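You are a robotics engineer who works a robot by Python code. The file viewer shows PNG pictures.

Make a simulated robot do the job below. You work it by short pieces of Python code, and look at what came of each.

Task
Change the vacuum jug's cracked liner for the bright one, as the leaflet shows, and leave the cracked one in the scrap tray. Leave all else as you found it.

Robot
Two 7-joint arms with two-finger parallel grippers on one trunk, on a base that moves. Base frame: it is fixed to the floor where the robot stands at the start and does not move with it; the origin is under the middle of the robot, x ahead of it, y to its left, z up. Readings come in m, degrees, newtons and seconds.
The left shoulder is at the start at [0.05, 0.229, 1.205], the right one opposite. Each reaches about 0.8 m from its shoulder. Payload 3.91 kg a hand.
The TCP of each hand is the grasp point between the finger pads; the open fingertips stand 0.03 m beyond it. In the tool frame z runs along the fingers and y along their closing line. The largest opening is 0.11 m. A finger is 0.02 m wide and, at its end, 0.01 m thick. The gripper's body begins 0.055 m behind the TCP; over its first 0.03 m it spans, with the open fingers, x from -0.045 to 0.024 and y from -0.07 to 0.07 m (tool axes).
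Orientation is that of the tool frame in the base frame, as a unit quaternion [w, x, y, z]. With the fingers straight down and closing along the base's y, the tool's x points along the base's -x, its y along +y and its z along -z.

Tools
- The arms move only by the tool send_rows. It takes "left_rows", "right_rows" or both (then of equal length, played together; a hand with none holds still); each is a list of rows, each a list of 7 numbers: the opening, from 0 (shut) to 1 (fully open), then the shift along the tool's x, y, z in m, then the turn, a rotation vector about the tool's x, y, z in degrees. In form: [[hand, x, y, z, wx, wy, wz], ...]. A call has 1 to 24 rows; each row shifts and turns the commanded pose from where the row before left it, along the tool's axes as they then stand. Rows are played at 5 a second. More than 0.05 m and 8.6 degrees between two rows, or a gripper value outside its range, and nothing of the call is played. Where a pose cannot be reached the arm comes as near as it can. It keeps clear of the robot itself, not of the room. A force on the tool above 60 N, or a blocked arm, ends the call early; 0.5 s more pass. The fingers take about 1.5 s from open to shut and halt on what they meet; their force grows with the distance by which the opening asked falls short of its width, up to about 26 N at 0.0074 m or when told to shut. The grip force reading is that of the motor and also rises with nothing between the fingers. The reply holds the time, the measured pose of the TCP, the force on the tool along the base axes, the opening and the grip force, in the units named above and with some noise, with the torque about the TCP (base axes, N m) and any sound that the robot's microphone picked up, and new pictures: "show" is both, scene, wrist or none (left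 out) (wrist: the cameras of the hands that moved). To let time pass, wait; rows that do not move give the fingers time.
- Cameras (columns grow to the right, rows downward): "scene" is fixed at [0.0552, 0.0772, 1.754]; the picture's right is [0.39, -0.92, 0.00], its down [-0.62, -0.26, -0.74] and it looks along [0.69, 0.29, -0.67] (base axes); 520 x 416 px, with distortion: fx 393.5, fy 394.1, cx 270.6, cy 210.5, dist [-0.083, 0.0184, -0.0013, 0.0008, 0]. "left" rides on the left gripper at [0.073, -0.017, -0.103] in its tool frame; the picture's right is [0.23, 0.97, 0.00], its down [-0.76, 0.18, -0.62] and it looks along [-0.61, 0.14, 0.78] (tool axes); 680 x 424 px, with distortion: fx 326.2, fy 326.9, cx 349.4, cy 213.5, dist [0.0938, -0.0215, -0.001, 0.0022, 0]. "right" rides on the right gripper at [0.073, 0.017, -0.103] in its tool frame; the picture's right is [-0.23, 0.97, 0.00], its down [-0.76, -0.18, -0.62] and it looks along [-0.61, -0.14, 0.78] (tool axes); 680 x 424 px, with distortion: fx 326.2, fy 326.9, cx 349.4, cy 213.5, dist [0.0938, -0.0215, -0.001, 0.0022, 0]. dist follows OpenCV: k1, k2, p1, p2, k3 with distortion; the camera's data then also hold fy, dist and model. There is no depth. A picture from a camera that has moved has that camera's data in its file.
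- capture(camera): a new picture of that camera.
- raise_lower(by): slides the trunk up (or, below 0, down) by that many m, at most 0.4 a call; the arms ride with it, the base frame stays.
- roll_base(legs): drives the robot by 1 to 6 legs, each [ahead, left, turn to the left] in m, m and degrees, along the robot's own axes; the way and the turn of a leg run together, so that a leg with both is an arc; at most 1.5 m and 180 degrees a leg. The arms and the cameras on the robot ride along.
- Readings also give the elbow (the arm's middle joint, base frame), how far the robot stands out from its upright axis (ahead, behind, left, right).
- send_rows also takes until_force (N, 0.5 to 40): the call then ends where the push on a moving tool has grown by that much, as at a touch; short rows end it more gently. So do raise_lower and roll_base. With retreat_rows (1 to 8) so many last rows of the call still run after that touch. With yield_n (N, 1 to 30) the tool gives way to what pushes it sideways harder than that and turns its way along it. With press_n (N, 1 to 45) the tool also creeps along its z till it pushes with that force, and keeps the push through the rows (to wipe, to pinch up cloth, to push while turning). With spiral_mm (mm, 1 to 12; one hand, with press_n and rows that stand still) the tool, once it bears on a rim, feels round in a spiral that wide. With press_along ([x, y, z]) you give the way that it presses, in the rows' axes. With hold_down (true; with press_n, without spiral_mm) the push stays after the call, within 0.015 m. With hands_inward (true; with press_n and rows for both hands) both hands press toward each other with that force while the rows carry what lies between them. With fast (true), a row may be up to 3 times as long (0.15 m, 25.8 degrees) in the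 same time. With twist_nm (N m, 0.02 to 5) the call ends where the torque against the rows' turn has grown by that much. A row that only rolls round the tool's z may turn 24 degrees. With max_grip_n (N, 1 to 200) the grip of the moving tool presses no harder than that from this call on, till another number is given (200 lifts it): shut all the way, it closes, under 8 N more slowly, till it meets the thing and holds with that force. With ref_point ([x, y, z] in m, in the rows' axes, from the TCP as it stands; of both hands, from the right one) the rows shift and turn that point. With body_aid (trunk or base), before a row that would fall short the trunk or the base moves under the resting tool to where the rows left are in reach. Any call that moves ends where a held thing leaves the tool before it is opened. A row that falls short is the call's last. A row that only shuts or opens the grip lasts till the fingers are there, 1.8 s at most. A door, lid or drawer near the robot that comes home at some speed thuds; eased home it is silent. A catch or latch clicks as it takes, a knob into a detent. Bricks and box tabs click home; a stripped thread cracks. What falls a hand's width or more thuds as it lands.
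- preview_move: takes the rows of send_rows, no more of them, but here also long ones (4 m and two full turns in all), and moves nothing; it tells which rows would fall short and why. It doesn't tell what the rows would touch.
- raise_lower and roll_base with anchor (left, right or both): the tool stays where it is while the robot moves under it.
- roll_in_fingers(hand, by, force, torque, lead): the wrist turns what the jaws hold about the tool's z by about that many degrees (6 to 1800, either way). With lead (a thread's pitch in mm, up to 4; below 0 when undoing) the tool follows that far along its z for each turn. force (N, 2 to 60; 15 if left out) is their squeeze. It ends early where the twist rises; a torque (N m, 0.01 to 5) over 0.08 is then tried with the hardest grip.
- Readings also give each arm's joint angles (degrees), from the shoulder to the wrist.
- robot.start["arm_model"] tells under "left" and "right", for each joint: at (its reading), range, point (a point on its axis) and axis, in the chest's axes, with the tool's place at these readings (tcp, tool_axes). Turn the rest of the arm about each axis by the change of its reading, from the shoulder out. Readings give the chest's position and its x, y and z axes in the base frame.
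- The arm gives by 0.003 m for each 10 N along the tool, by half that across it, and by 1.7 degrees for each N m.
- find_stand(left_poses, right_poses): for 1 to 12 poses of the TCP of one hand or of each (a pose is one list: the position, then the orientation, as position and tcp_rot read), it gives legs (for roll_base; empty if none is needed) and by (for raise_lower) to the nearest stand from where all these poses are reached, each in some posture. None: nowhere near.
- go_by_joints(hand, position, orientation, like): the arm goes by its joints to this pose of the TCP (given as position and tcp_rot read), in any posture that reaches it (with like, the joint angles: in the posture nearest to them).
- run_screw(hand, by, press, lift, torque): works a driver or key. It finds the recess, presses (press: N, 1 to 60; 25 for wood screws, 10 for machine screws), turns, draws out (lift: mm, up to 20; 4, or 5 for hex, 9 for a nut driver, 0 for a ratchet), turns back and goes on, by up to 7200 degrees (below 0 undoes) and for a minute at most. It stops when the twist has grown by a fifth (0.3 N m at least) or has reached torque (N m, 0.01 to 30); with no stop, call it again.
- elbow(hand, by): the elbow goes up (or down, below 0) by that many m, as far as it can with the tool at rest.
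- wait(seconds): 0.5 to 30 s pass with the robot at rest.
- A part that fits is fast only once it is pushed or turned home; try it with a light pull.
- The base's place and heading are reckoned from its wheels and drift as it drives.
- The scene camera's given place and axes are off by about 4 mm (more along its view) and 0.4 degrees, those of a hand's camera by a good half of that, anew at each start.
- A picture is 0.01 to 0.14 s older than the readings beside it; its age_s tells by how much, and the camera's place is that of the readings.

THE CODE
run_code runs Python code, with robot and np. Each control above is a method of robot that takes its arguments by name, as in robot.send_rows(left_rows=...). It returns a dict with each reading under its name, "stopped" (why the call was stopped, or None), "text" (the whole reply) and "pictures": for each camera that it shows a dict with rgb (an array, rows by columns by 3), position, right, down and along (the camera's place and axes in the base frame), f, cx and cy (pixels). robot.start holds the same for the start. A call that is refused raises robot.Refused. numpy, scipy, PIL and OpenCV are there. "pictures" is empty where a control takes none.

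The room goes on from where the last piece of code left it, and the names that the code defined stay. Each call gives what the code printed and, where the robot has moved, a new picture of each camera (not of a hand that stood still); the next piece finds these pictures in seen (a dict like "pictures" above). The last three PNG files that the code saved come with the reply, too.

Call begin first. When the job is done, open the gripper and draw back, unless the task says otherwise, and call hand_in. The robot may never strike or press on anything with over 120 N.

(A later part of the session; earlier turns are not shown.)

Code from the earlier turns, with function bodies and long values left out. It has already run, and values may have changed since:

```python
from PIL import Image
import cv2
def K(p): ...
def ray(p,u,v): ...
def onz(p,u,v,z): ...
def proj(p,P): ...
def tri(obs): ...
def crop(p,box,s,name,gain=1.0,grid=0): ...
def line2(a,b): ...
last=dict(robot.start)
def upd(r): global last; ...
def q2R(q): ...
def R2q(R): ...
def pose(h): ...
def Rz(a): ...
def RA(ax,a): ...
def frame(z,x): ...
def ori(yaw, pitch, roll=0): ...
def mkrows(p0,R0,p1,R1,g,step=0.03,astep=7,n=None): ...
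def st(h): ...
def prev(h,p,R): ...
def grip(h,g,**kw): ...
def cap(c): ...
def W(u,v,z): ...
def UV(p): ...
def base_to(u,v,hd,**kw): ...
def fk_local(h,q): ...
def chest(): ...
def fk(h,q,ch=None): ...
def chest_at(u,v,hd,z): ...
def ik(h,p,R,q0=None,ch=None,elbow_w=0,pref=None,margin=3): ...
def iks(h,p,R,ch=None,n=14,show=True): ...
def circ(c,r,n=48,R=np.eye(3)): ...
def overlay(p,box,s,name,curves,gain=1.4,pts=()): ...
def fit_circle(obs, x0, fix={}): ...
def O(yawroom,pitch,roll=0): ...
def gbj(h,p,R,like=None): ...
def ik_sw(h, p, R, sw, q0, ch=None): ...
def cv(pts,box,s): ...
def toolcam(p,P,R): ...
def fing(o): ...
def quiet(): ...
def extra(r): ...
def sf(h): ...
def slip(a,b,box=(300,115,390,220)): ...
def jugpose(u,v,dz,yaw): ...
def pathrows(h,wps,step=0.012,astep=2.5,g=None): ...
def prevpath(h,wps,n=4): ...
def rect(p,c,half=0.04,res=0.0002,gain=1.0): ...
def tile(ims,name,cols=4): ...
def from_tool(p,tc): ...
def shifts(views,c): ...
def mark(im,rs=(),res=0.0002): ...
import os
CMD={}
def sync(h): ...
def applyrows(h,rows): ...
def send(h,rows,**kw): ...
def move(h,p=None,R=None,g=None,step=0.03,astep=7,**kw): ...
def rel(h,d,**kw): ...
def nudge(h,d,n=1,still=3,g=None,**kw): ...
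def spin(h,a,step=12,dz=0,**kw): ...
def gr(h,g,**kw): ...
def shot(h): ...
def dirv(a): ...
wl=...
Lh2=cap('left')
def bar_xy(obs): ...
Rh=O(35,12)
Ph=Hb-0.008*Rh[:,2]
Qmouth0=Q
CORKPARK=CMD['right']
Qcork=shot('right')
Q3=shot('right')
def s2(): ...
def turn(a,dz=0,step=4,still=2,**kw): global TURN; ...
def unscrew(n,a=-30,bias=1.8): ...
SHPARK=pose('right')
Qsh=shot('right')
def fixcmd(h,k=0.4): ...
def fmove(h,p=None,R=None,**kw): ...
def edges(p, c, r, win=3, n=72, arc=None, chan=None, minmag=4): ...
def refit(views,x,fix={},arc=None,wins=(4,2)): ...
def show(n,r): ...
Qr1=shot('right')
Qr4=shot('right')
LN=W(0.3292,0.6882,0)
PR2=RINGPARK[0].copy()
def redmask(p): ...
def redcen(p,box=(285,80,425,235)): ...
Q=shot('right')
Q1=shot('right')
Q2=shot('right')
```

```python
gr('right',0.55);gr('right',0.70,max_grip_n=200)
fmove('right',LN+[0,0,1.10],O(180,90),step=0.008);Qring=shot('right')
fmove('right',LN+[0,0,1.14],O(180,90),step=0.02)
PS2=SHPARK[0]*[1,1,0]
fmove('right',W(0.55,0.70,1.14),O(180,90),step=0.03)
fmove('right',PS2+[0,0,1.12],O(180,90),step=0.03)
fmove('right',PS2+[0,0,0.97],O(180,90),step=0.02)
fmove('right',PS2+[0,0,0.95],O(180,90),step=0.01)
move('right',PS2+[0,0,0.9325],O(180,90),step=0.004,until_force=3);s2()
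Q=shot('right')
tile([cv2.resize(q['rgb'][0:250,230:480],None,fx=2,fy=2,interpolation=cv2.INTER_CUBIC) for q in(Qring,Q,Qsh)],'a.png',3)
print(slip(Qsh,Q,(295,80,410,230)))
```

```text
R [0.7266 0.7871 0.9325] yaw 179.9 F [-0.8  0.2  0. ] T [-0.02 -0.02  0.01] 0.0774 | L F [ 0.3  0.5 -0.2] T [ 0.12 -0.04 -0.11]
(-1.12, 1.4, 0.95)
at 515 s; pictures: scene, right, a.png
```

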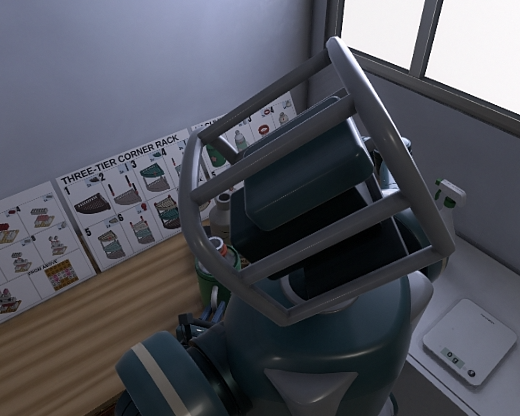

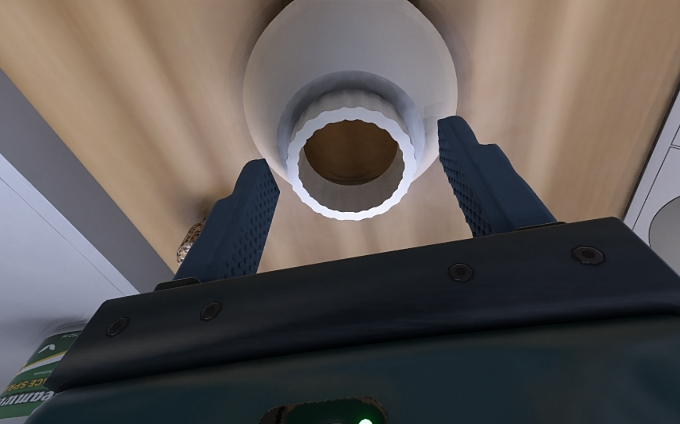

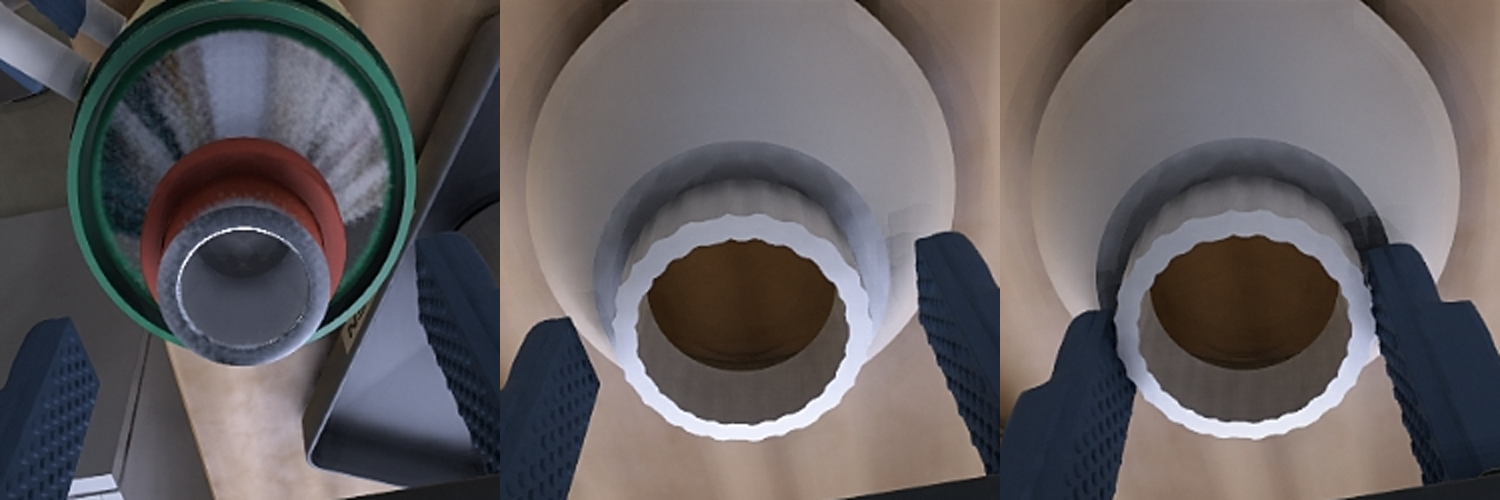

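```python
nudge('right',W(0.0,-0.0005,-0.003),n=2,still=1)
gr('right',0.56);gr('right',0.0);nudge('right',[0,0,0],still=2);s2();print(last['right_finger_force'])
nudge('right',[0,0,0.02],n=5,still=1);Qh=shot('right')
fmove('right',PS2+[0,0,1.15],O(180,90),step=0.025)
fmove('right',W(0.58,0.70,1.18),O(180,90),step=0.025)
JC=W(0.3302,0.6872,0)
fmove('right',JC+[0,0,1.18],O(180,90),step=0.025)
fmove('right',JC+[0,0,1.17],O(310,90),astep=8.4)
fmove('right',JC+[0,0,1.13],O(310,90),step=0.005,until_force=2.5);s2();st('right')
Q=shot('right');print(slip(Qh,Q,(295,70,410,120)))
crop(Q,(230,0,480,250),4,'a.png',1.5,10)
```

```text
R [0.7263 0.7864 0.9303] yaw -179.6 F [-0.  -0.1  0.2] T [0.04 0.02 0.01] 0.0569 | L F [-0.5 -1.4  0.1] T [ 0.07 -0.07  0.  ]
26.2
R [0.3312 0.6878 1.1308] yaw -50.1 F [ 0.2 -0.7 -0.3] T [ 0.02 -0.04  0.02] 0.0569 | L F [-0.2 -0.6  0.3] T [0.04 0.05 0.01]
right p [0.6192 0.4464 1.1308] z [-0.003 -0.    -1.   ] x [ 0.197 -0.98  -0.   ] F [-0.1, -0.7, -0.3] T [0.0, -0.05, 0.02] open 0.0569 gf 26.4 q [94.6, 28.4, -85.2, 104.4, -84.2, 95.7, -143.6]
(0.37, 0.97, 0.22)
at 532 s; pictures: scene, right, a.png
```

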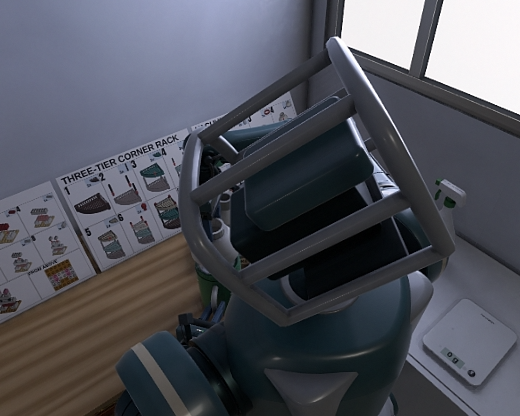

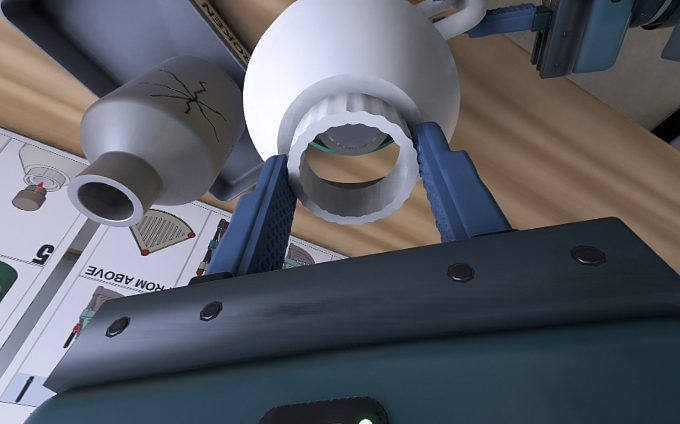

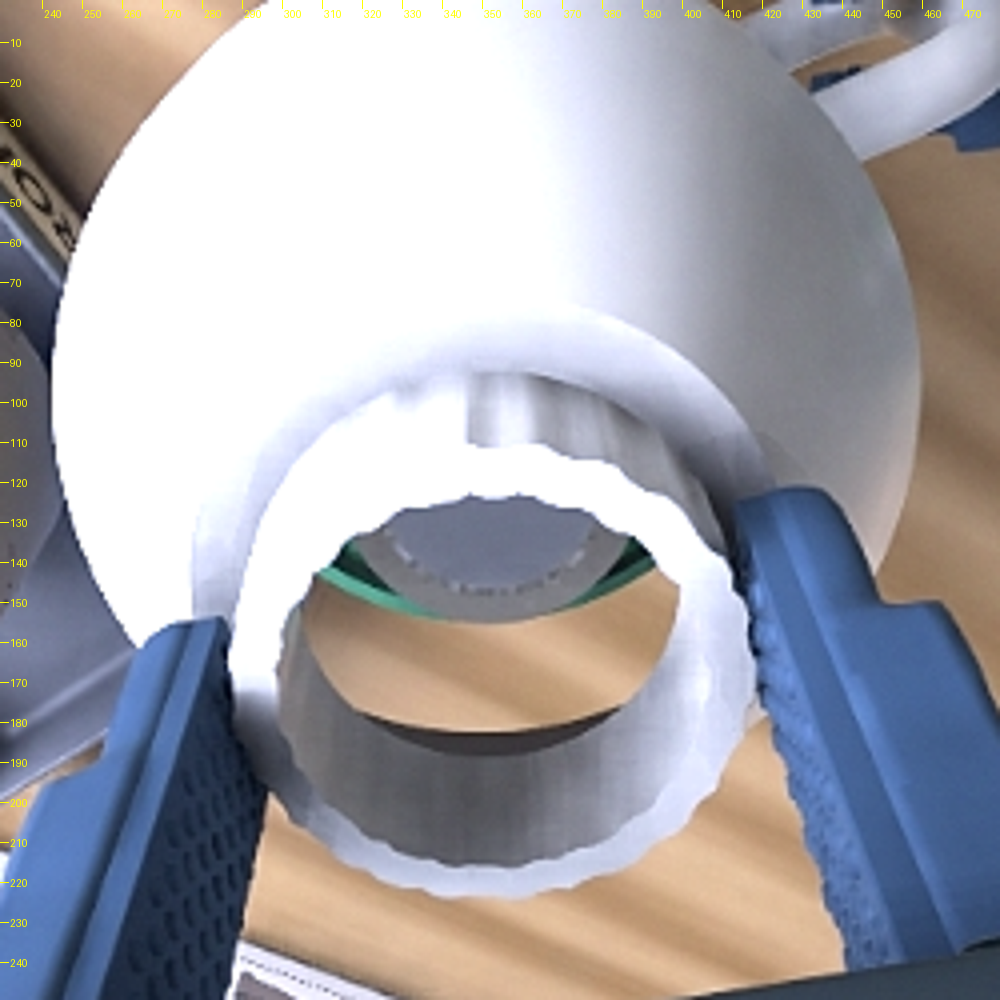

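```python
nudge('right',W(-0.0004,-0.0003,0),still=1)
r=nudge('right',[0,0,-0.03],n=12,still=0,until_force=2.5);s2()
if not r['stopped']:
    r=nudge('right',[0,0,-0.022],n=24,still=0,until_force=3);s2()
nudge('right',[0,0,0],still=3);s2()
Q=shot('right');crop(Q,(230,0,480,250),4,'a.png',1.2,10)
```

```text
R [0.3299 0.6879 1.0996] yaw -50.1 F [ 0.1  0.6 -0.9] T [-0.01 -0.02 -0.03] 0.0569 | L F [-0.3 -0.4 -0.5] T [ 0.04 -0.06 -0.15]
  >> stopped in row 20 (right hand): the force on the tool changed by as much as was asked; the commanded pose now lies on the row's line, as far along as the tool got
R [0.3314 0.6879 1.0837] yaw -50.1 F [ 0.4  0.1 -0.1] T [ 0.03  0.04 -0.02] 0.0569 | L F [ 0.4 -0.3  0.4] T [ 0.03  0.05 -0.03]
R [0.3314 0.6879 1.0837] yaw -50.1 F [ 0.6 -0.9  0.3] T [-0.    0.07  0.  ] 0.0569 | L F [0.4 0.1 0.6] T [ 0.03  0.07 -0.04]
at 540 s; pictures: scene, right, a.png
```

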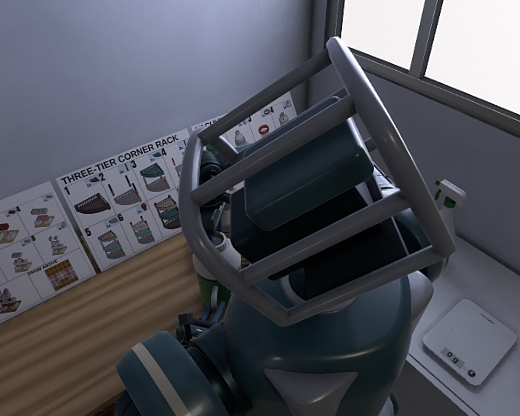

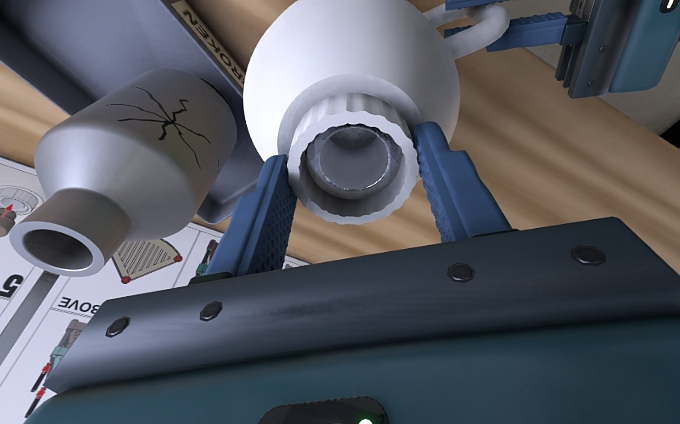

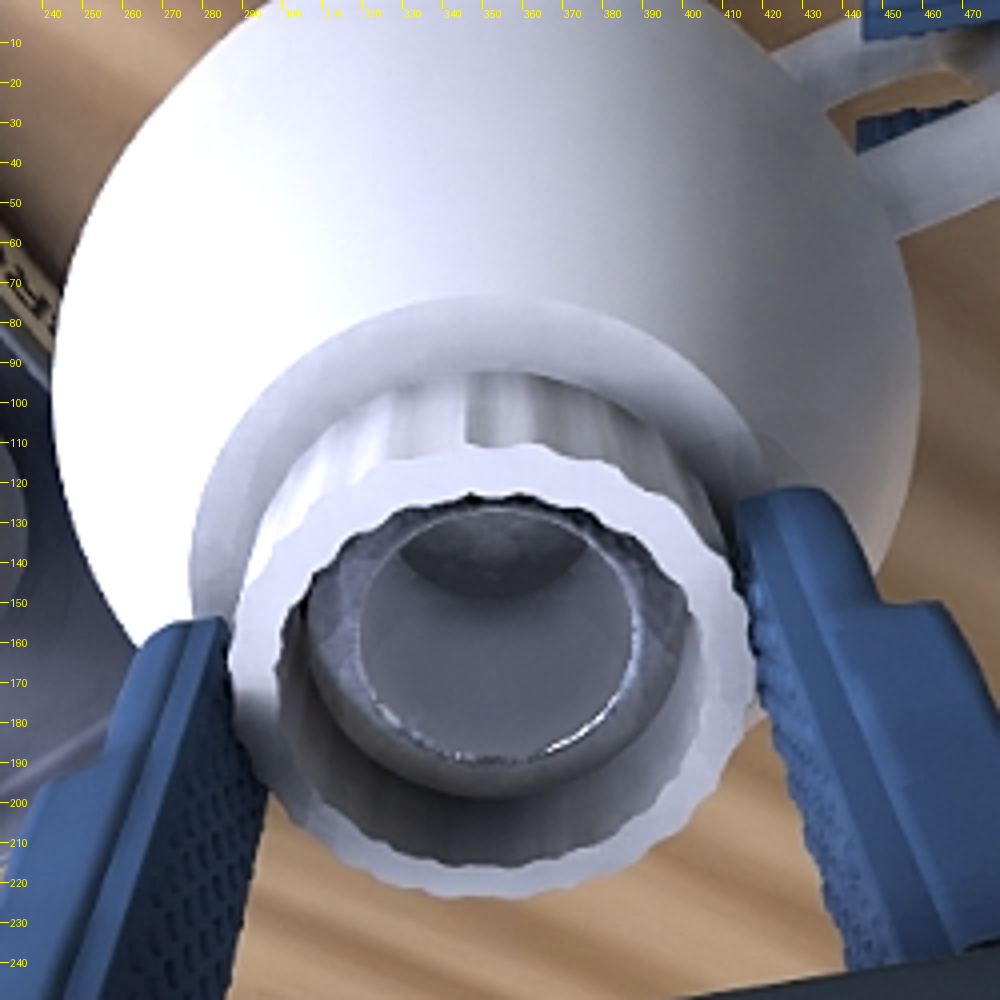

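```python
LOG2=[];TURN=0
def screw(n,a=30,bias=3.0,tw=0.35,step=7.5):
    for i in range(n):
        fz=last['right_ft_force'][2]
        dz=-0.00042*a/30+np.clip((fz-bias)*0.00018,-0.0007,0.0009)
        r=turn(a,dz=dz,step=step,twist_nm=tw);LOG2.append((TURN,CMD['right'][0][2],pose('right')[0][2],last['right_ft_force'][2],last['right_wrist_torque'][2]))
        if r['stopped'] or abs(last['right_wrist_torque'][2])>tw: return True
    return False
nudge('right',[0,0,-0.001],still=3);s2()
tight=screw(10);print(np.array(LOG2));st('right')
```

```text
R [0.3312 0.6879 1.0838] yaw -50.1 F [2.3 0.3 2.9] T [-0.01 -0.    0.03] 0.0569 | L F [-0.4  0.1 -0.4] T [ 0.05  0.03 -0.04]
R [0.331  0.6879 1.0835] yaw -80.1 F [1.2 0.3 1.9] T [0.07 0.17 0.04] 0.0569 | L F [-0.8  0.  -0.4] T [ 0.05  0.06 -0.02]
R [0.3303 0.6867 1.0831] yaw -109.9 F [1.9 0.6 5.3] T [0.15 0.12 0.02] 0.0569 | L F [-0.2 -0.2 -0.3] T [ 0.03 -0.01  0.  ]
R [0.3304 0.6865 1.0827] yaw -140.1 F [1.5 0.5 3.5] T [0.15 0.17 0.03] 0.0569 | L F [-0.4  0.7 -0.7] T [ 0.   -0.02  0.02]
R [0.3305 0.6863 1.0832] yaw -170.1 F [ 2.3 -0.5  2.7] T [ 0.08 -0.02  0.01] 0.0569 | L F [-0.3  0.3  0.2] T [ 0.03  0.07 -0.02]
R [0.3306 0.6864 1.0827] yaw 160.0 F [2.7 1.3 4.1] T [-0.05 -0.02  0.07] 0.0569 | L F [-1.2 -1.  -0.7] T [ 0.05 -0.02  0.03]
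R [0.3312 0.6864 1.0822] yaw 129.7 F [ 1.3 -0.5  3.8] T [-0.    0.01  0.02] 0.0569 | L F [-1.  -1.1 -0.6] T [ 0.07  0.05 -0.01]
R [0.3311 0.6867 1.0837] yaw 99.8 F [ 1.6 -0.5  3.4] T [ 0.02 -0.05  0.03] 0.0569 | L F [-1.3  0.4 -0.6] T [-0.03  0.05 -0.01]
R [0.3315 0.6865 1.0832] yaw 69.7 F [1.4 0.6 1.9] T [-0.01 -0.02 -0.01] 0.0569 | L F [-0.6  1.1  0.5] T [0.01 0.05 0.05]
R [0.3304 0.6867 1.0802] yaw 39.9 F [ 0.4 -0.1  4. ] T [-0.    0.01  0.04] 0.0569 | L F [0.4 1.1 0.7] T [-0.06  0.08 -0.05]
R [0.3301 0.687  1.0799] yaw 9.9 F [ 2.4 -1.7  5.4] T [-0.04 -0.    0.04] 0.0569 | L F [-0.5 -0.2 -1. ] T [0.06 0.04 0.02]
[[ 30.       1.0823   1.0835   1.9      0.04  ]
 [ 60.       1.0816   1.0831   5.3      0.02  ]
 [ 90.       1.0816   1.0827   3.5      0.03  ]
 [120.       1.0813   1.0832   2.7      0.01  ]
 [150.       1.0808   1.0827   4.1      0.07  ]
 [180.       1.0806   1.0822   3.8      0.02  ]
 [210.       1.0803   1.0837   3.4      0.03  ]
 [240.       1.08     1.0832   1.9     -0.01  ]
 [270.       1.0794   1.0802   4.       0.04  ]
 [300.       1.0791   1.0799   5.4      0.04  ]]
right p [0.6179 0.4462 1.0799] z [ 0.001 -0.004 -1.   ] x [ 0.948 -0.32   0.003] F [1.3, -2.6, 5.4] T [-0.04, 0.02, 0.04] open 0.0569 gf 25.7 q [89.9, 28.5, -88.9, 105.0, -89.6, 91.2, 156.6]
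at 554 s; pictures: scene, right
```

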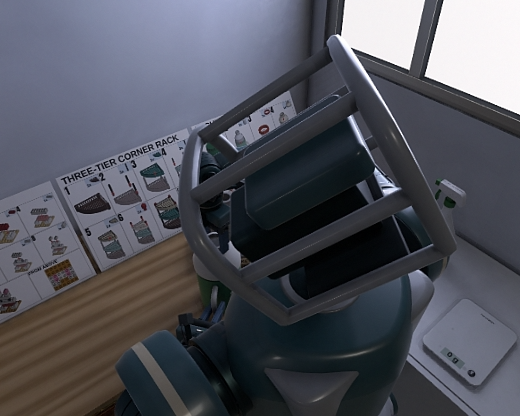

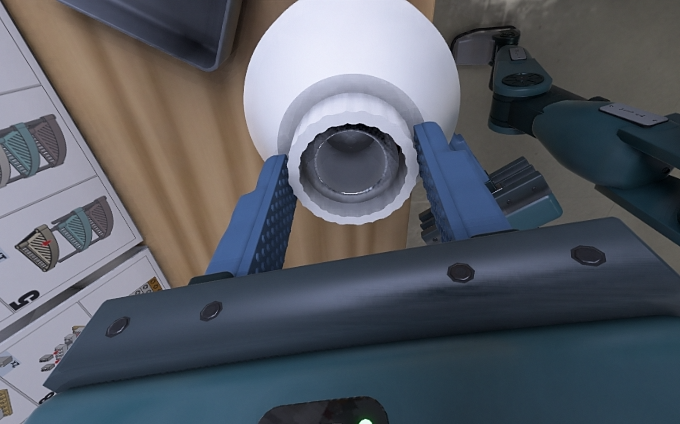

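```python
nudge('right',W(0.0003,-0.0003,0.0028),n=3,still=3);s2()
caught=last['right_ft_force'][2]<-2.0;print('caught',caught)
nudge('right',[0,0,-0.0013],still=2);s2()
if caught:
    gr('right',0.55);gr('right',0.64)
    spin('right',-300,step=20)
    gr('right',0.55);gr('right',0.0);nudge('right',[0,0,0],still=2);s2()
    k=len(LOG2);tight=screw(10,bias=2.0);print(tight,np.array(LOG2[k:]))
```

```text
R [0.3302 0.6864 1.0799] yaw 9.7 F [ 0.2  1.7 -3.8] T [ 0.02  0.03 -0.07] 0.0569 | L F [-0.9 -1.2  0.4] T [0.12 0.02 0.03]
caught True
R [0.3303 0.6867 1.0799] yaw 9.9 F [0.9 0.2 2.9] T [ 0.02 -0.04  0.03] 0.0569 | L F [-0.7 -0.6 -0.2] T [-0.04  0.14 -0.05]
R [0.3307 0.6869 1.0815] yaw -49.9 F [ 1.5  0.7 -0.2] T [ 0.02 -0.07  0.03] 0.0568 | L F [-0.6 -0.6  0.7] T [0.02 0.   0.02]
R [0.3307 0.6871 1.0811] yaw -80.1 F [0.4 0.3 2.8] T [0.04 0.   0.07] 0.0568 | L F [-0.6  0.9  0.3] T [-0.    0.02 -0.03]
R [0.3311 0.6873 1.0803] yaw -110.0 F [1.4 0.6 1.6] T [ 0.03 -0.04  0.02] 0.0568 | L F [-1.7 -0.   0.7] T [-0.07  0.12 -0.08]
R [0.3311 0.6873 1.0799] yaw -140.0 F [ 0.2 -0.1  3.4] T [ 0.04 -0.03  0.04] 0.0568 | L F [-0.4  0.3 -0.6] T [0.01 0.12 0.14]
R [0.3311 0.6887 1.0775] yaw -170.0 F [0.3 0.3 3.2] T [ 0.   -0.02  0.04] 0.0568 | L F [-0.7 -0.7 -0.5] T [ 0.09 -0.08  0.08]
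R [0.3311 0.6887 1.0771] yaw 160.0 F [1.2 0.2 3.6] T [-0.02 -0.08  0.04] 0.0568 | L F [-1.  -0.7  0.4] T [-0.    0.17  0.09]
R [0.3324 0.6874 1.0785] yaw 129.9 F [0.7 0.8 0.3] T [0.   0.06 0.  ] 0.0568 | L F [-1.  -1.   0.2] T [ 0.07  0.04 -0.03]
R [0.3325 0.6874 1.0782] yaw 99.9 F [0.6 0.6 2.3] T [ 0.   -0.01  0.03] 0.0568 | L F [-0.9  0.2  0.7] T [ 0.02  0.17 -0.04]
R [0.3313 0.6882 1.0772] yaw 70.0 F [1.7 0.  2.2] T [0.1  0.01 0.04] 0.0568 | L F [-0.3 -0.1  0.9] T [ 0.01  0.09 -0.02]
R [0.3313 0.6882 1.0769] yaw 40.1 F [ 0.9 -0.3  2.6] T [ 0.17  0.17 -0.02] 0.0568 | L F [-0.6  0.   0. ] T [0.04 0.03 0.06]
R [0.3316 0.6862 1.0769] yaw 9.7 F [1.9 1.4 2.9] T [ 0.01 -0.03  0.03] 0.0568 | L F [-2.  -0.3  0.9] T [ 0.    0.08 -0.06]
False [[330.       1.0798   1.0811   2.8      0.07  ]
 [360.       1.0795   1.0803   1.6      0.02  ]
 [390.       1.079    1.0799   3.4      0.04  ]
 [420.       1.0789   1.0775   3.2      0.04  ]
 [450.       1.0787   1.0771   3.6      0.04  ]
 [480.       1.0785   1.0785   0.3      0.    ]
 [510.       1.0778   1.0782   2.3      0.03  ]
 [540.       1.0775   1.0772   2.2      0.04  ]
 [570.       1.0771   1.0769   2.6     -0.02  ]
 [600.       1.0768   1.0769   2.9      0.03  ]]
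at 577 s; pictures: scene, right
```

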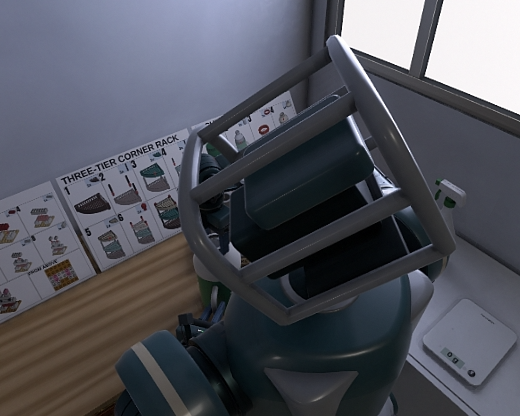

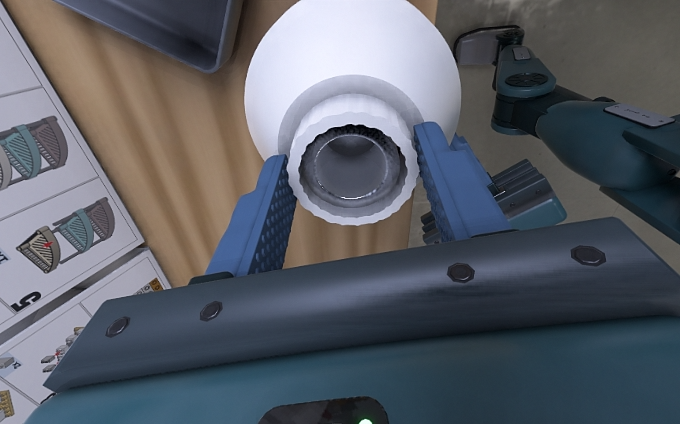

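```python
def regrip(a):
    nudge('right',[0,0,0.0005],still=1);gr('right',0.55);gr('right',0.64)
    spin('right',a,step=20)
    gr('right',0.55);gr('right',0.0);nudge('right',[0,0,0],still=2);s2()
regrip(-240)
k=len(LOG2);tight=screw(8,bias=1.5,tw=0.25);print(tight,np.array(LOG2[k:]))
if not tight:
    regrip(-200)
    k=len(LOG2);tight=screw(16,a=10,bias=1.5,tw=0.25,step=3.4);print(tight,np.array(LOG2[k:]))
```

```text
R [0.3297 0.6862 1.0784] yaw -109.7 F [ 2.2 -1.3  1. ] T [-0.03 -0.09  0.01] 0.0569 | L F [-1.7  0.1  0.2] T [ 0.03 -0.02  0.06]
R [0.3299 0.6862 1.0779] yaw -140.1 F [0.8 0.9 0.2] T [ 0.06 -0.06  0.  ] 0.0569 | L F [ 0.3 -0.3  0.2] T [0.09 0.17 0.  ]
R [0.3304 0.6862 1.0764] yaw -170.1 F [0.1 0.4 3.2] T [-0.07  0.04  0.06] 0.0569 | L F [ 0.6 -0.1  0.3] T [ 0.13 -0.13 -0.06]
R [0.3307 0.6866 1.0761] yaw 160.1 F [ 0.  -0.2  0.1] T [ 0.04 -0.   -0.01] 0.0569 | L F [ 0.2 -2.2 -1.1] T [ 0.02  0.02 -0.1 ]
R [0.3305 0.6867 1.0759] yaw 129.8 F [2.4 2.5 3.1] T [ 0.01 -0.    0.05] 0.0569 | L F [-1.5 -0.7  0. ] T [ 0.13 -0.    0.05]
R [0.3316 0.6867 1.0765] yaw 99.9 F [1.3 3.  3.2] T [-0.05  0.04  0.05] 0.0569 | L F [-1.1 -1.6 -0.4] T [ 0.11 -0.01 -0.05]
R [0.3319 0.6868 1.0761] yaw 69.7 F [3.2 1.5 3.4] T [-0.02 -0.02  0.06] 0.0569 | L F [-1.6 -1.6 -0.1] T [ 0.12 -0.04  0.04]
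R [0.3331 0.6874 1.0739] yaw 39.8 F [1.9 1.3 0.4] T [-0.02  0.12  0.03] 0.0569 | L F [-2.2 -1.3  0.4] T [ 0.12 -0.03 -0.03]
R [0.3319 0.6879 1.0755] yaw 10.0 F [2.6 0.  2. ] T [ 0.04 -0.05  0.01] 0.0569 | L F [-1.3 -1.2 -0.2] T [ 0.05 -0.03  0.06]
False [[630.       1.0767   1.0779   0.2      0.    ]
 [660.       1.0761   1.0764   3.2      0.06  ]
 [690.       1.076    1.0761   0.1     -0.01  ]
 [720.       1.0753   1.0759   3.1      0.05  ]
 [750.       1.0752   1.0765   3.2      0.05  ]
 [780.       1.0751   1.0761   3.4      0.06  ]
 [810.       1.075    1.0739   0.4      0.03  ]
 [840.       1.0744   1.0755   2.       0.01  ]]
R [0.3292 0.6864 1.0739] yaw -149.9 F [ 0.3  0.1 -0.1] T [ 0.04 -0.08 -0.02] 0.0556 | L F [ 0.7 -0.1 -0.2] T [0.05 0.19 0.08]
R [0.3292 0.6866 1.0738] yaw -159.9 F [-0.3  0.5 -0.3] T [-0.   -0.01  0.04] 0.0556 | L F [-0.4 -0.1 -0.6] T [0.04 0.12 0.03]
R [0.3304 0.6864 1.0745] yaw -169.9 F [0.6 0.6 2.4] T [-0.02  0.02  0.04] 0.0556 | L F [ 0.5 -0.4 -0.9] T [ 0.11 -0.05  0.05]
R [0.3304 0.6867 1.0744] yaw -180.0 F [0.5 1.5 2.7] T [0.03 0.01 0.03] 0.0556 | L F [ 0.3 -0.6  1.3] T [ 0.12 -0.05  0.  ]
R [0.3304 0.6868 1.0743] yaw 170.1 F [0.1 0.6 2.5] T [-0.06 -0.03  0.15] 0.0556 | L F [-1.5 -0.7 -0.3] T [ 0.03  0.09 -0.09]
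R [0.3307 0.6864 1.0742] yaw 160.3 F [ 1.1 -1.4  2.7] T [-0.07 -0.05  0.16] 0.0553 | L F [-1.4  0.4  0.2] T [ 0.04  0.05 -0.08]
R [0.3308 0.6865 1.074 ] yaw 150.8 F [ 0.3 -0.6  4.5] T [-0.05 -0.02  0.26] 0.0553 | L F [-1.3  0.1  0.5] T [ 0.11  0.   -0.1 ]
True [[850.       1.0744   1.0738  -0.3      0.04  ]
 [860.       1.074    1.0745   2.4      0.04  ]
 [870.       1.074    1.0744   2.7      0.03  ]
 [880.       1.0741   1.0743   2.5      0.15  ]
 [890.       1.0741   1.0742   2.7      0.16  ]
 [900.       1.0742   1.074    4.5      0.26  ]]
at 609 s; pictures: scene, right
```

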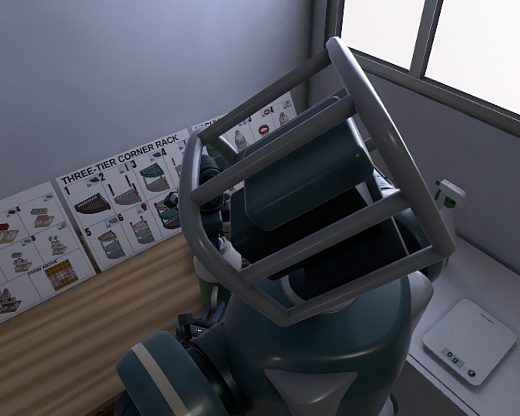

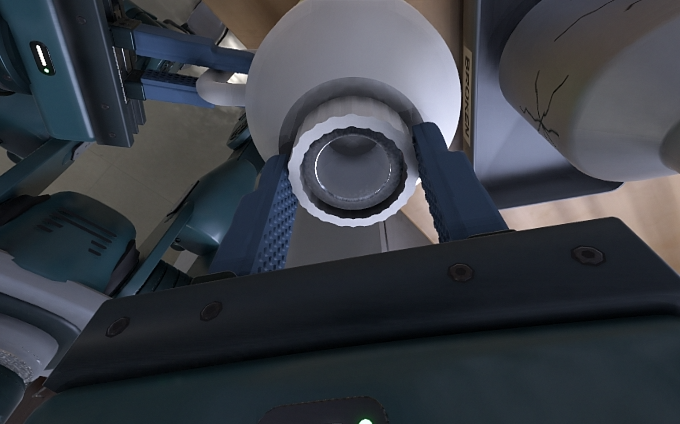

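```python
nudge('right',[0,0,0.0005],still=1)
for i in range(9):
    turn(2.5,step=1.25,still=3)
    if last['right_wrist_torque'][2]>0.39: break
print(TURN)
Q=shot('right')
```

```text
R [0.331  0.6863 1.074 ] yaw 148.1 F [ 1.2 -0.4  0.4] T [ 0.03 -0.01  0.4 ] 0.0553 | L F [-2.6  0.   0.5] T [ 0.1   0.04 -0.14]
902.5
at 610 s; pictures: scene
```

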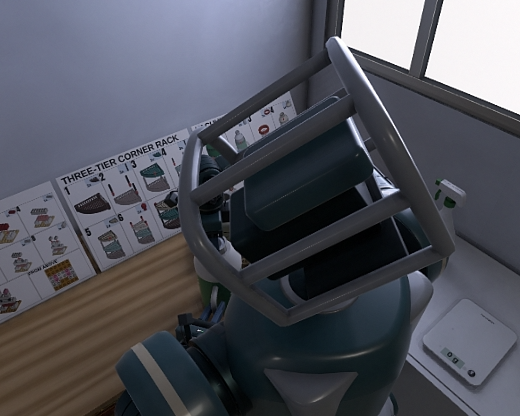

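```python
turn(1.5,step=0.75,still=4)
turn(-1.0,step=1.0,still=2)
gr('right',0.53);gr('right',0.70);s2()
fmove('right',JC+[0,0,1.1034],O(150,90),step=0.008)
fmove('right',JC+[0,0,1.1034],O(15,90),astep=8.4);Q5=shot('right');s2()
fmove('right',JC+[0,0,1.1034],O(105,90),astep=8.4);Q6=shot('right')
fmove('right',JC+[0,0,1.1034],O(195,90),astep=8.4);Q7=shot('right')
tile([cv2.resize(q['rgb'][0:200,250:450],None,fx=3.2,fy=3.2,interpolation=cv2.INTER_CUBIC) for q in(Q3,Q5)],'a.png',2)
tile([mark(rect(v,JC+[0,0,1.058],0.04,gain=1.1),[0.028,0.0235]) for v in (Q5,Q6,Q7)]+[mark(rect(v,JC+[0,0,1.0547],0.04,gain=1.1),[0.0161]) for v in (Q5,Q6,Q7)],'b.png',3)
print(UV(Q3['P']),UV(Q5['P']))
```

```text
R [0.3308 0.6863 1.0741] yaw 147.2 F [ 2.3 -0.9 -0.4] T [ 0.03 -0.01  0.52] 0.0553 | L F [-4.   0.9  0.1] T [ 0.04  0.01 -0.13]
R [0.331  0.6869 1.075 ] yaw 147.4 F [ 2.4 -0.7 -0.1] T [ 0.05 -0.02  0.16] 0.0553 | L F [-2.6  0.9  0.2] T [0.09 0.02 0.07]
R [0.3308 0.6869 1.0751] yaw 146.9 F [ 0.3 -0.1  0.1] T [-0.02 -0.   -0.01] 0.0773 | L F [0.6 0.3 0.2] T [0.05 0.13 0.13]
R [0.3291 0.6864 1.1034] yaw 14.9 F [-0.1 -0.6  0.2] T [ 0.   -0.02  0.  ] 0.0773 | L F [-1.2  0.4  1.5] T [0.02 0.13 0.03]
[0.3293 0.6858 1.1036] [0.3278 0.6877 1.1034]
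at 624 s; pictures: scene, right, a.png, b.png
```

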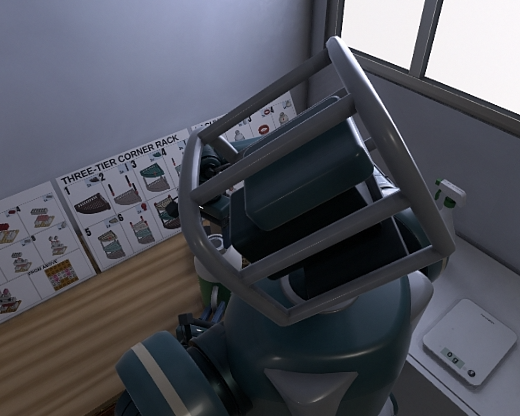

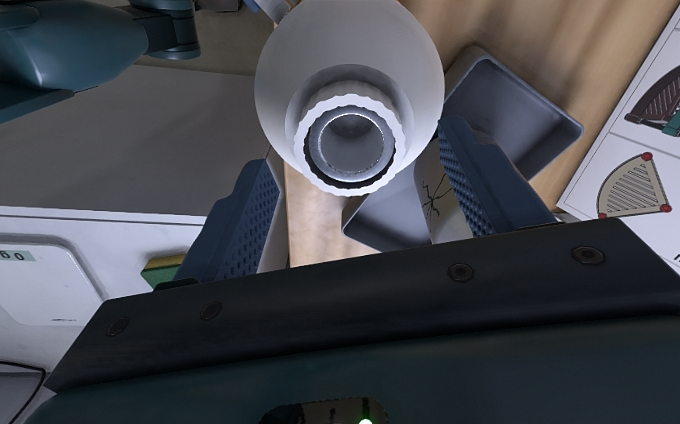

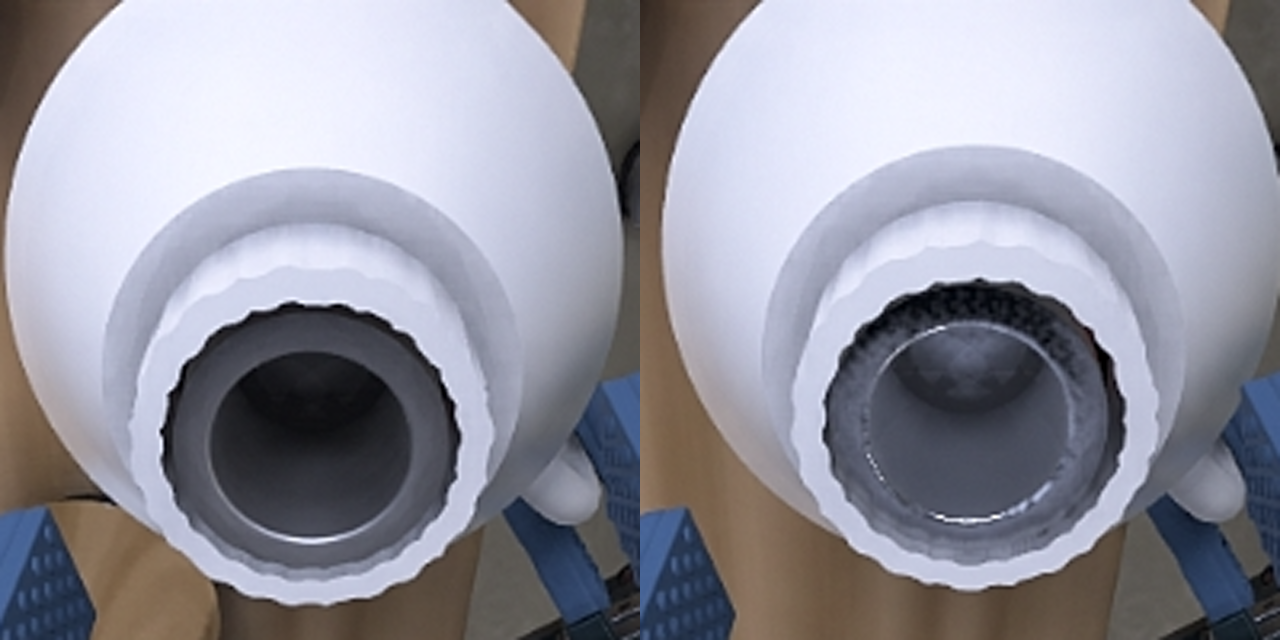

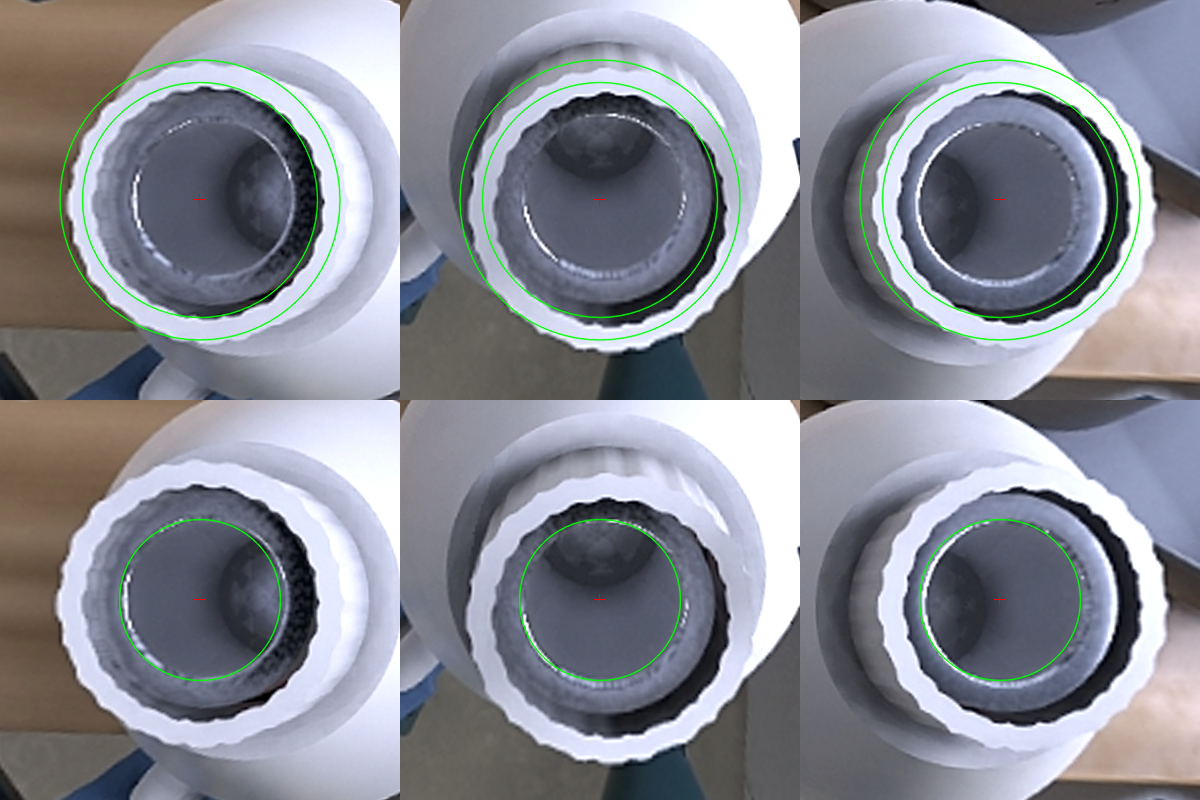

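```python
LH_HOLD=CMD['left']
gr('left',0.14);gr('left',0.45)
move('left',Ph-0.06*Rh[:,2]+[0,0,0.005],Rh,step=0.012)
prevpath('left',[wl[3]])
move('left',*wl[3],step=0.012,astep=4,g=0.6);st('left')
Ln=cap('left')
crop(Lh2,(300,0,460,110),5,'a.png',1.8,10);crop(Ln,(300,0,460,110),5,'b.png',1.8,10)
Image.fromarray(np.vstack([np.array(Image.open('a.png')),np.array(Image.open('b.png'))])).save('a.png');os.remove('b.png')
```

```text
every row is in reach
left p [0.4218 0.3799 0.973 ] z [ 0.919  0.304 -0.251] x [0.236 0.087 0.968] F [0.5, 0.0, 0.4] T [0.02, -0.01, 0.0] open 0.0655 gf 0.1 q [-40.2, 26.4, -22.2, 137.5, -145.8, 17.9, -30.8]
at 629 s; pictures: scene, left, a.png
```

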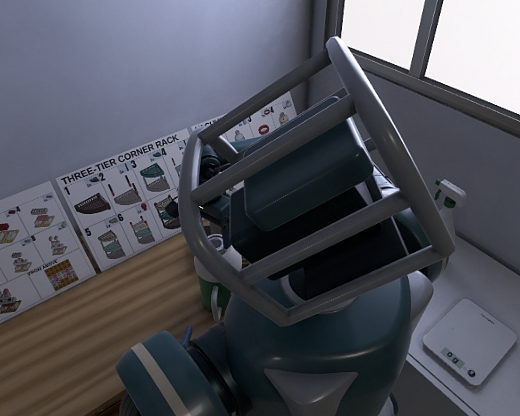

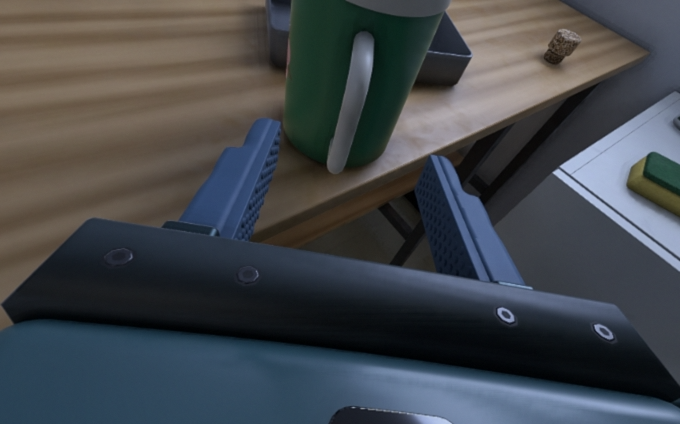

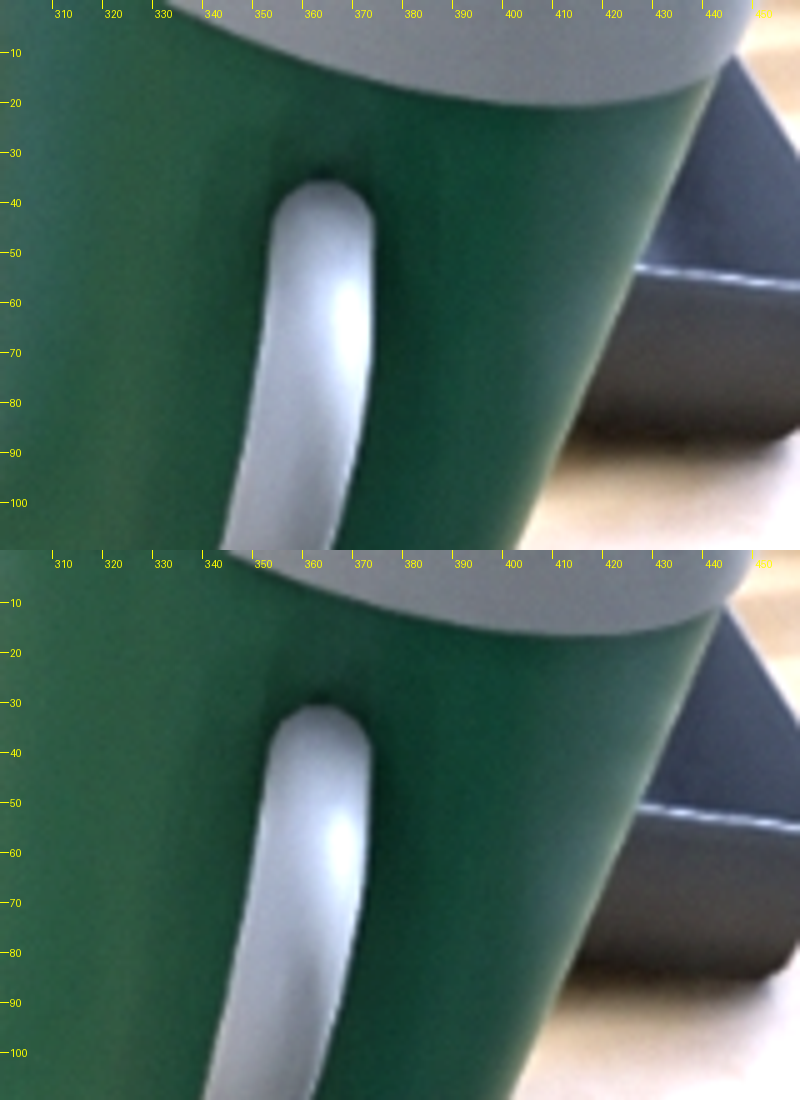

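```python
fmove('right',JC+[0,0,1.14],O(180,90),g=0.6)
fmove('right',W(0.55,0.68,1.14),O(175,90),step=0.03)
PC2=CORKPARK[0]*[1,1,0]
fmove('right',PC2+[0,0,1.12],O(170,90),step=0.03)
fmove('right',PC2+[0,0,0.94],O(170,90),step=0.025)
Q=shot('right');print(slip(Qcork,Q,(315,80,390,160)))
fmove('right',PC2+[0,0,0.91],O(170,90),step=0.01)
move('right',PC2+[0,0,0.8885],O(170,90),step=0.004,until_force=3);s2()
Q=shot('right')
tile([cv2.resize(q['rgb'][60:250,260:450],None,fx=3,fy=3,interpolation=cv2.INTER_CUBIC) for q in(Q,Qmouth0)],'a.png',2)
```

```text
off by [-0.0007 -0.0008 -0.0029] 0.3
(-0.98, -0.07, 0.96)
R [0.8008 0.6636 0.8884] yaw 169.7 F [-0.3  1.   0. ] T [-0.01 -0.02 -0.01] 0.0664 | L F [-0.6  0.5  0.3] T [-0.03 -0.01 -0.01]
at 639 s; pictures: scene, right, a.png
```

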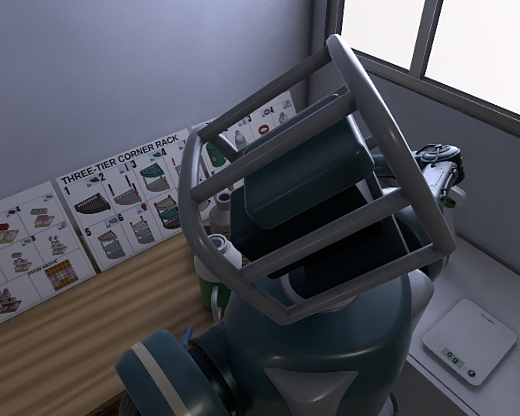

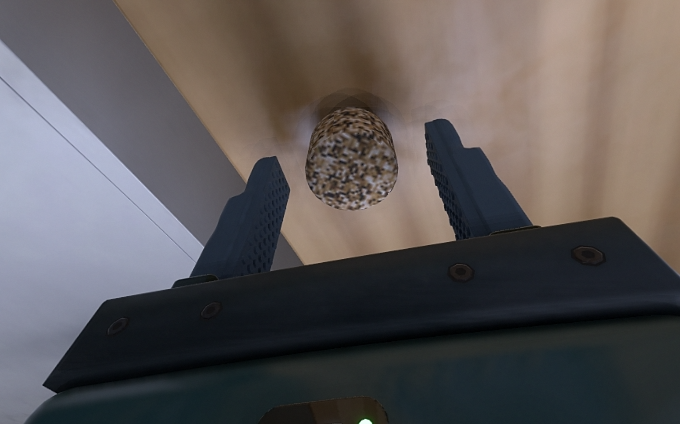

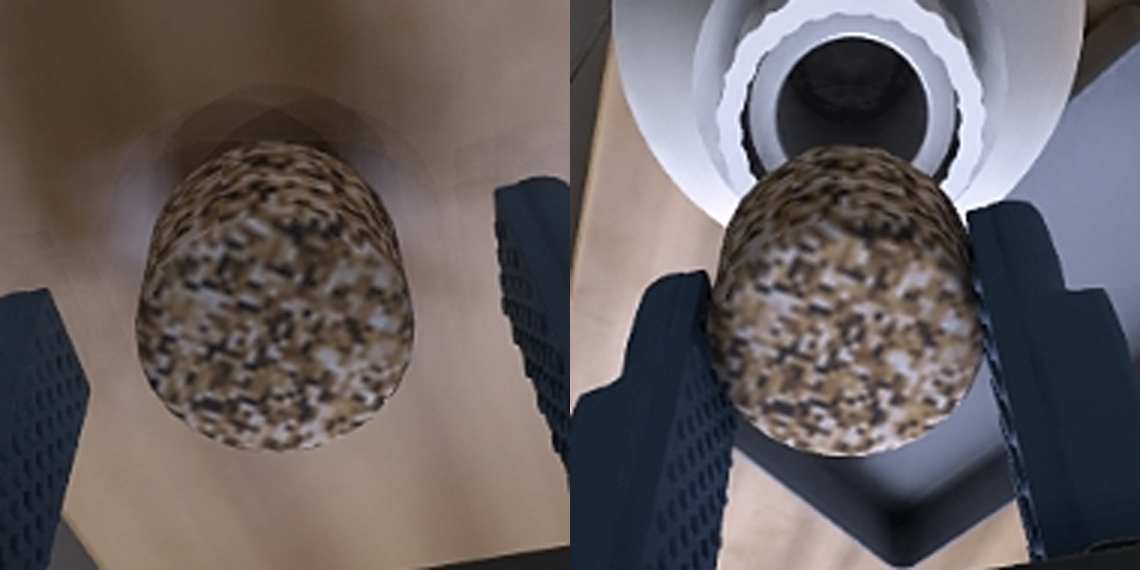

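```python
gr('right',0.42);gr('right',0.0);nudge('right',[0,0,0],still=2);s2()
nudge('right',[0,0,0.02],n=4,still=0)
fmove('right',PC2+[0,0,1.14],O(170,90),step=0.025)
fmove('right',W(0.55,0.68,1.16),O(175,90),step=0.03)
MC=W(0.3311,0.6871,0)
fmove('right',MC+[0,0,1.16],O(120,90),step=0.025)
fmove('right',MC+[0,0,1.14],O(120,90),step=0.01);Qa=shot('right')
fmove('right',MC+[0,0,1.14],O(210,90),astep=8.4);Qb=shot('right');s2()
print(UV(Qa['P']),UV(Qb['P']))
tile([mark(rect(v,v['P']*[1,1,0]+[0,0,1.0545],0.035,gain=1.1),[0.0161,0.022]) for v in (Qa,Qb)]+[mark(rect(v,v['P']*[1,1,0]+[0,0,v['P'][2]-0.0135],0.035,gain=1.1),[0.0193]) for v in (Qa,Qb)],'a.png',4)
```

```text
R [0.8008 0.6635 0.8883] yaw 170.1 F [ 0.2 -0.9 -0.3] T [ 0.   -0.01 -0.01] 0.038 | L F [-0.1  0.3 -0.7] T [ 0.04 -0.01  0.03]
R [0.3323 0.6873 1.1398] yaw -150.1 F [0.  0.6 0.1] T [ 0.02  0.01 -0.02] 0.038 | L F [-0.2 -0.   0.3] T [-0.01 -0.    0.03]
[0.331  0.6878 1.1395] [0.3312 0.687  1.1408]
at 653 s; pictures: scene, right, a.png
```

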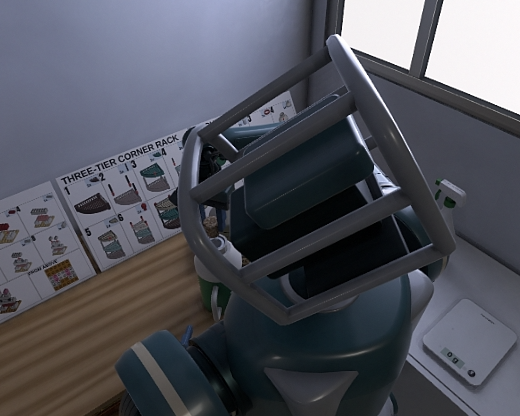

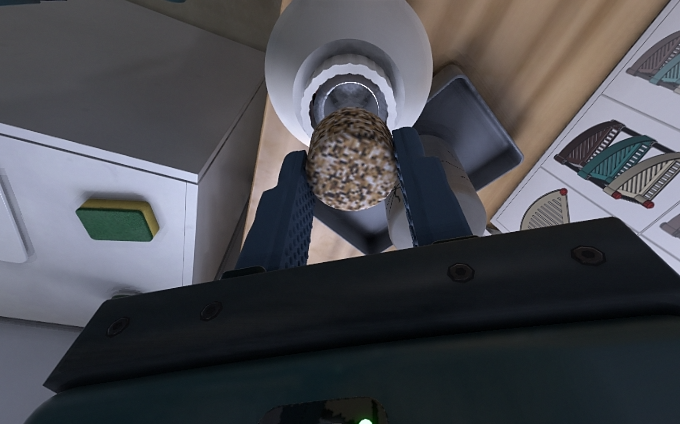

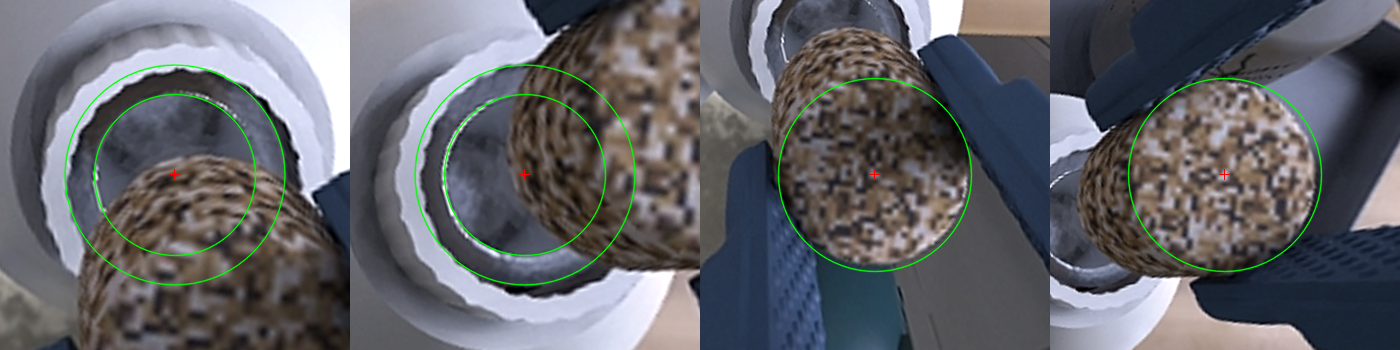

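```python
move('right',MC+[0,0,1.112],O(210,90),step=0.006,until_force=3);s2()
r=nudge('right',[0,0,-0.026],n=24,still=0,until_force=4);s2()
nudge('right',[0,0,0],still=3);s2()
```

```text
R [0.331  0.6873 1.1133] yaw -150.4 F [-0.4 -0.   0.4] T [ 0.01 -0.05 -0.01] 0.038 | L F [ 0.4 -0.3  0.6] T [ 0.   -0.01 -0.01]
  >> stopped in row 24 (right hand): the force on the tool changed by as much as was asked; the commanded pose now lies on the row's line, as far along as the tool got
R [0.3316 0.6867 1.0912] yaw -150.4 F [ 1.6 -0.2  0.7] T [-0.01 -0.05  0.02] 0.038 | L F [-0.2  0.2  0.6] T [-0.01  0.03 -0.01]
R [0.3306 0.6865 1.0904] yaw -150.2 F [ 1.6 -0.8  2.2] T [ 0.01 -0.06  0.  ] 0.038 | L F [-0.5 -0.2  0.9] T [0.05 0.02 0.02]
at 660 s; pictures: scene, right
```

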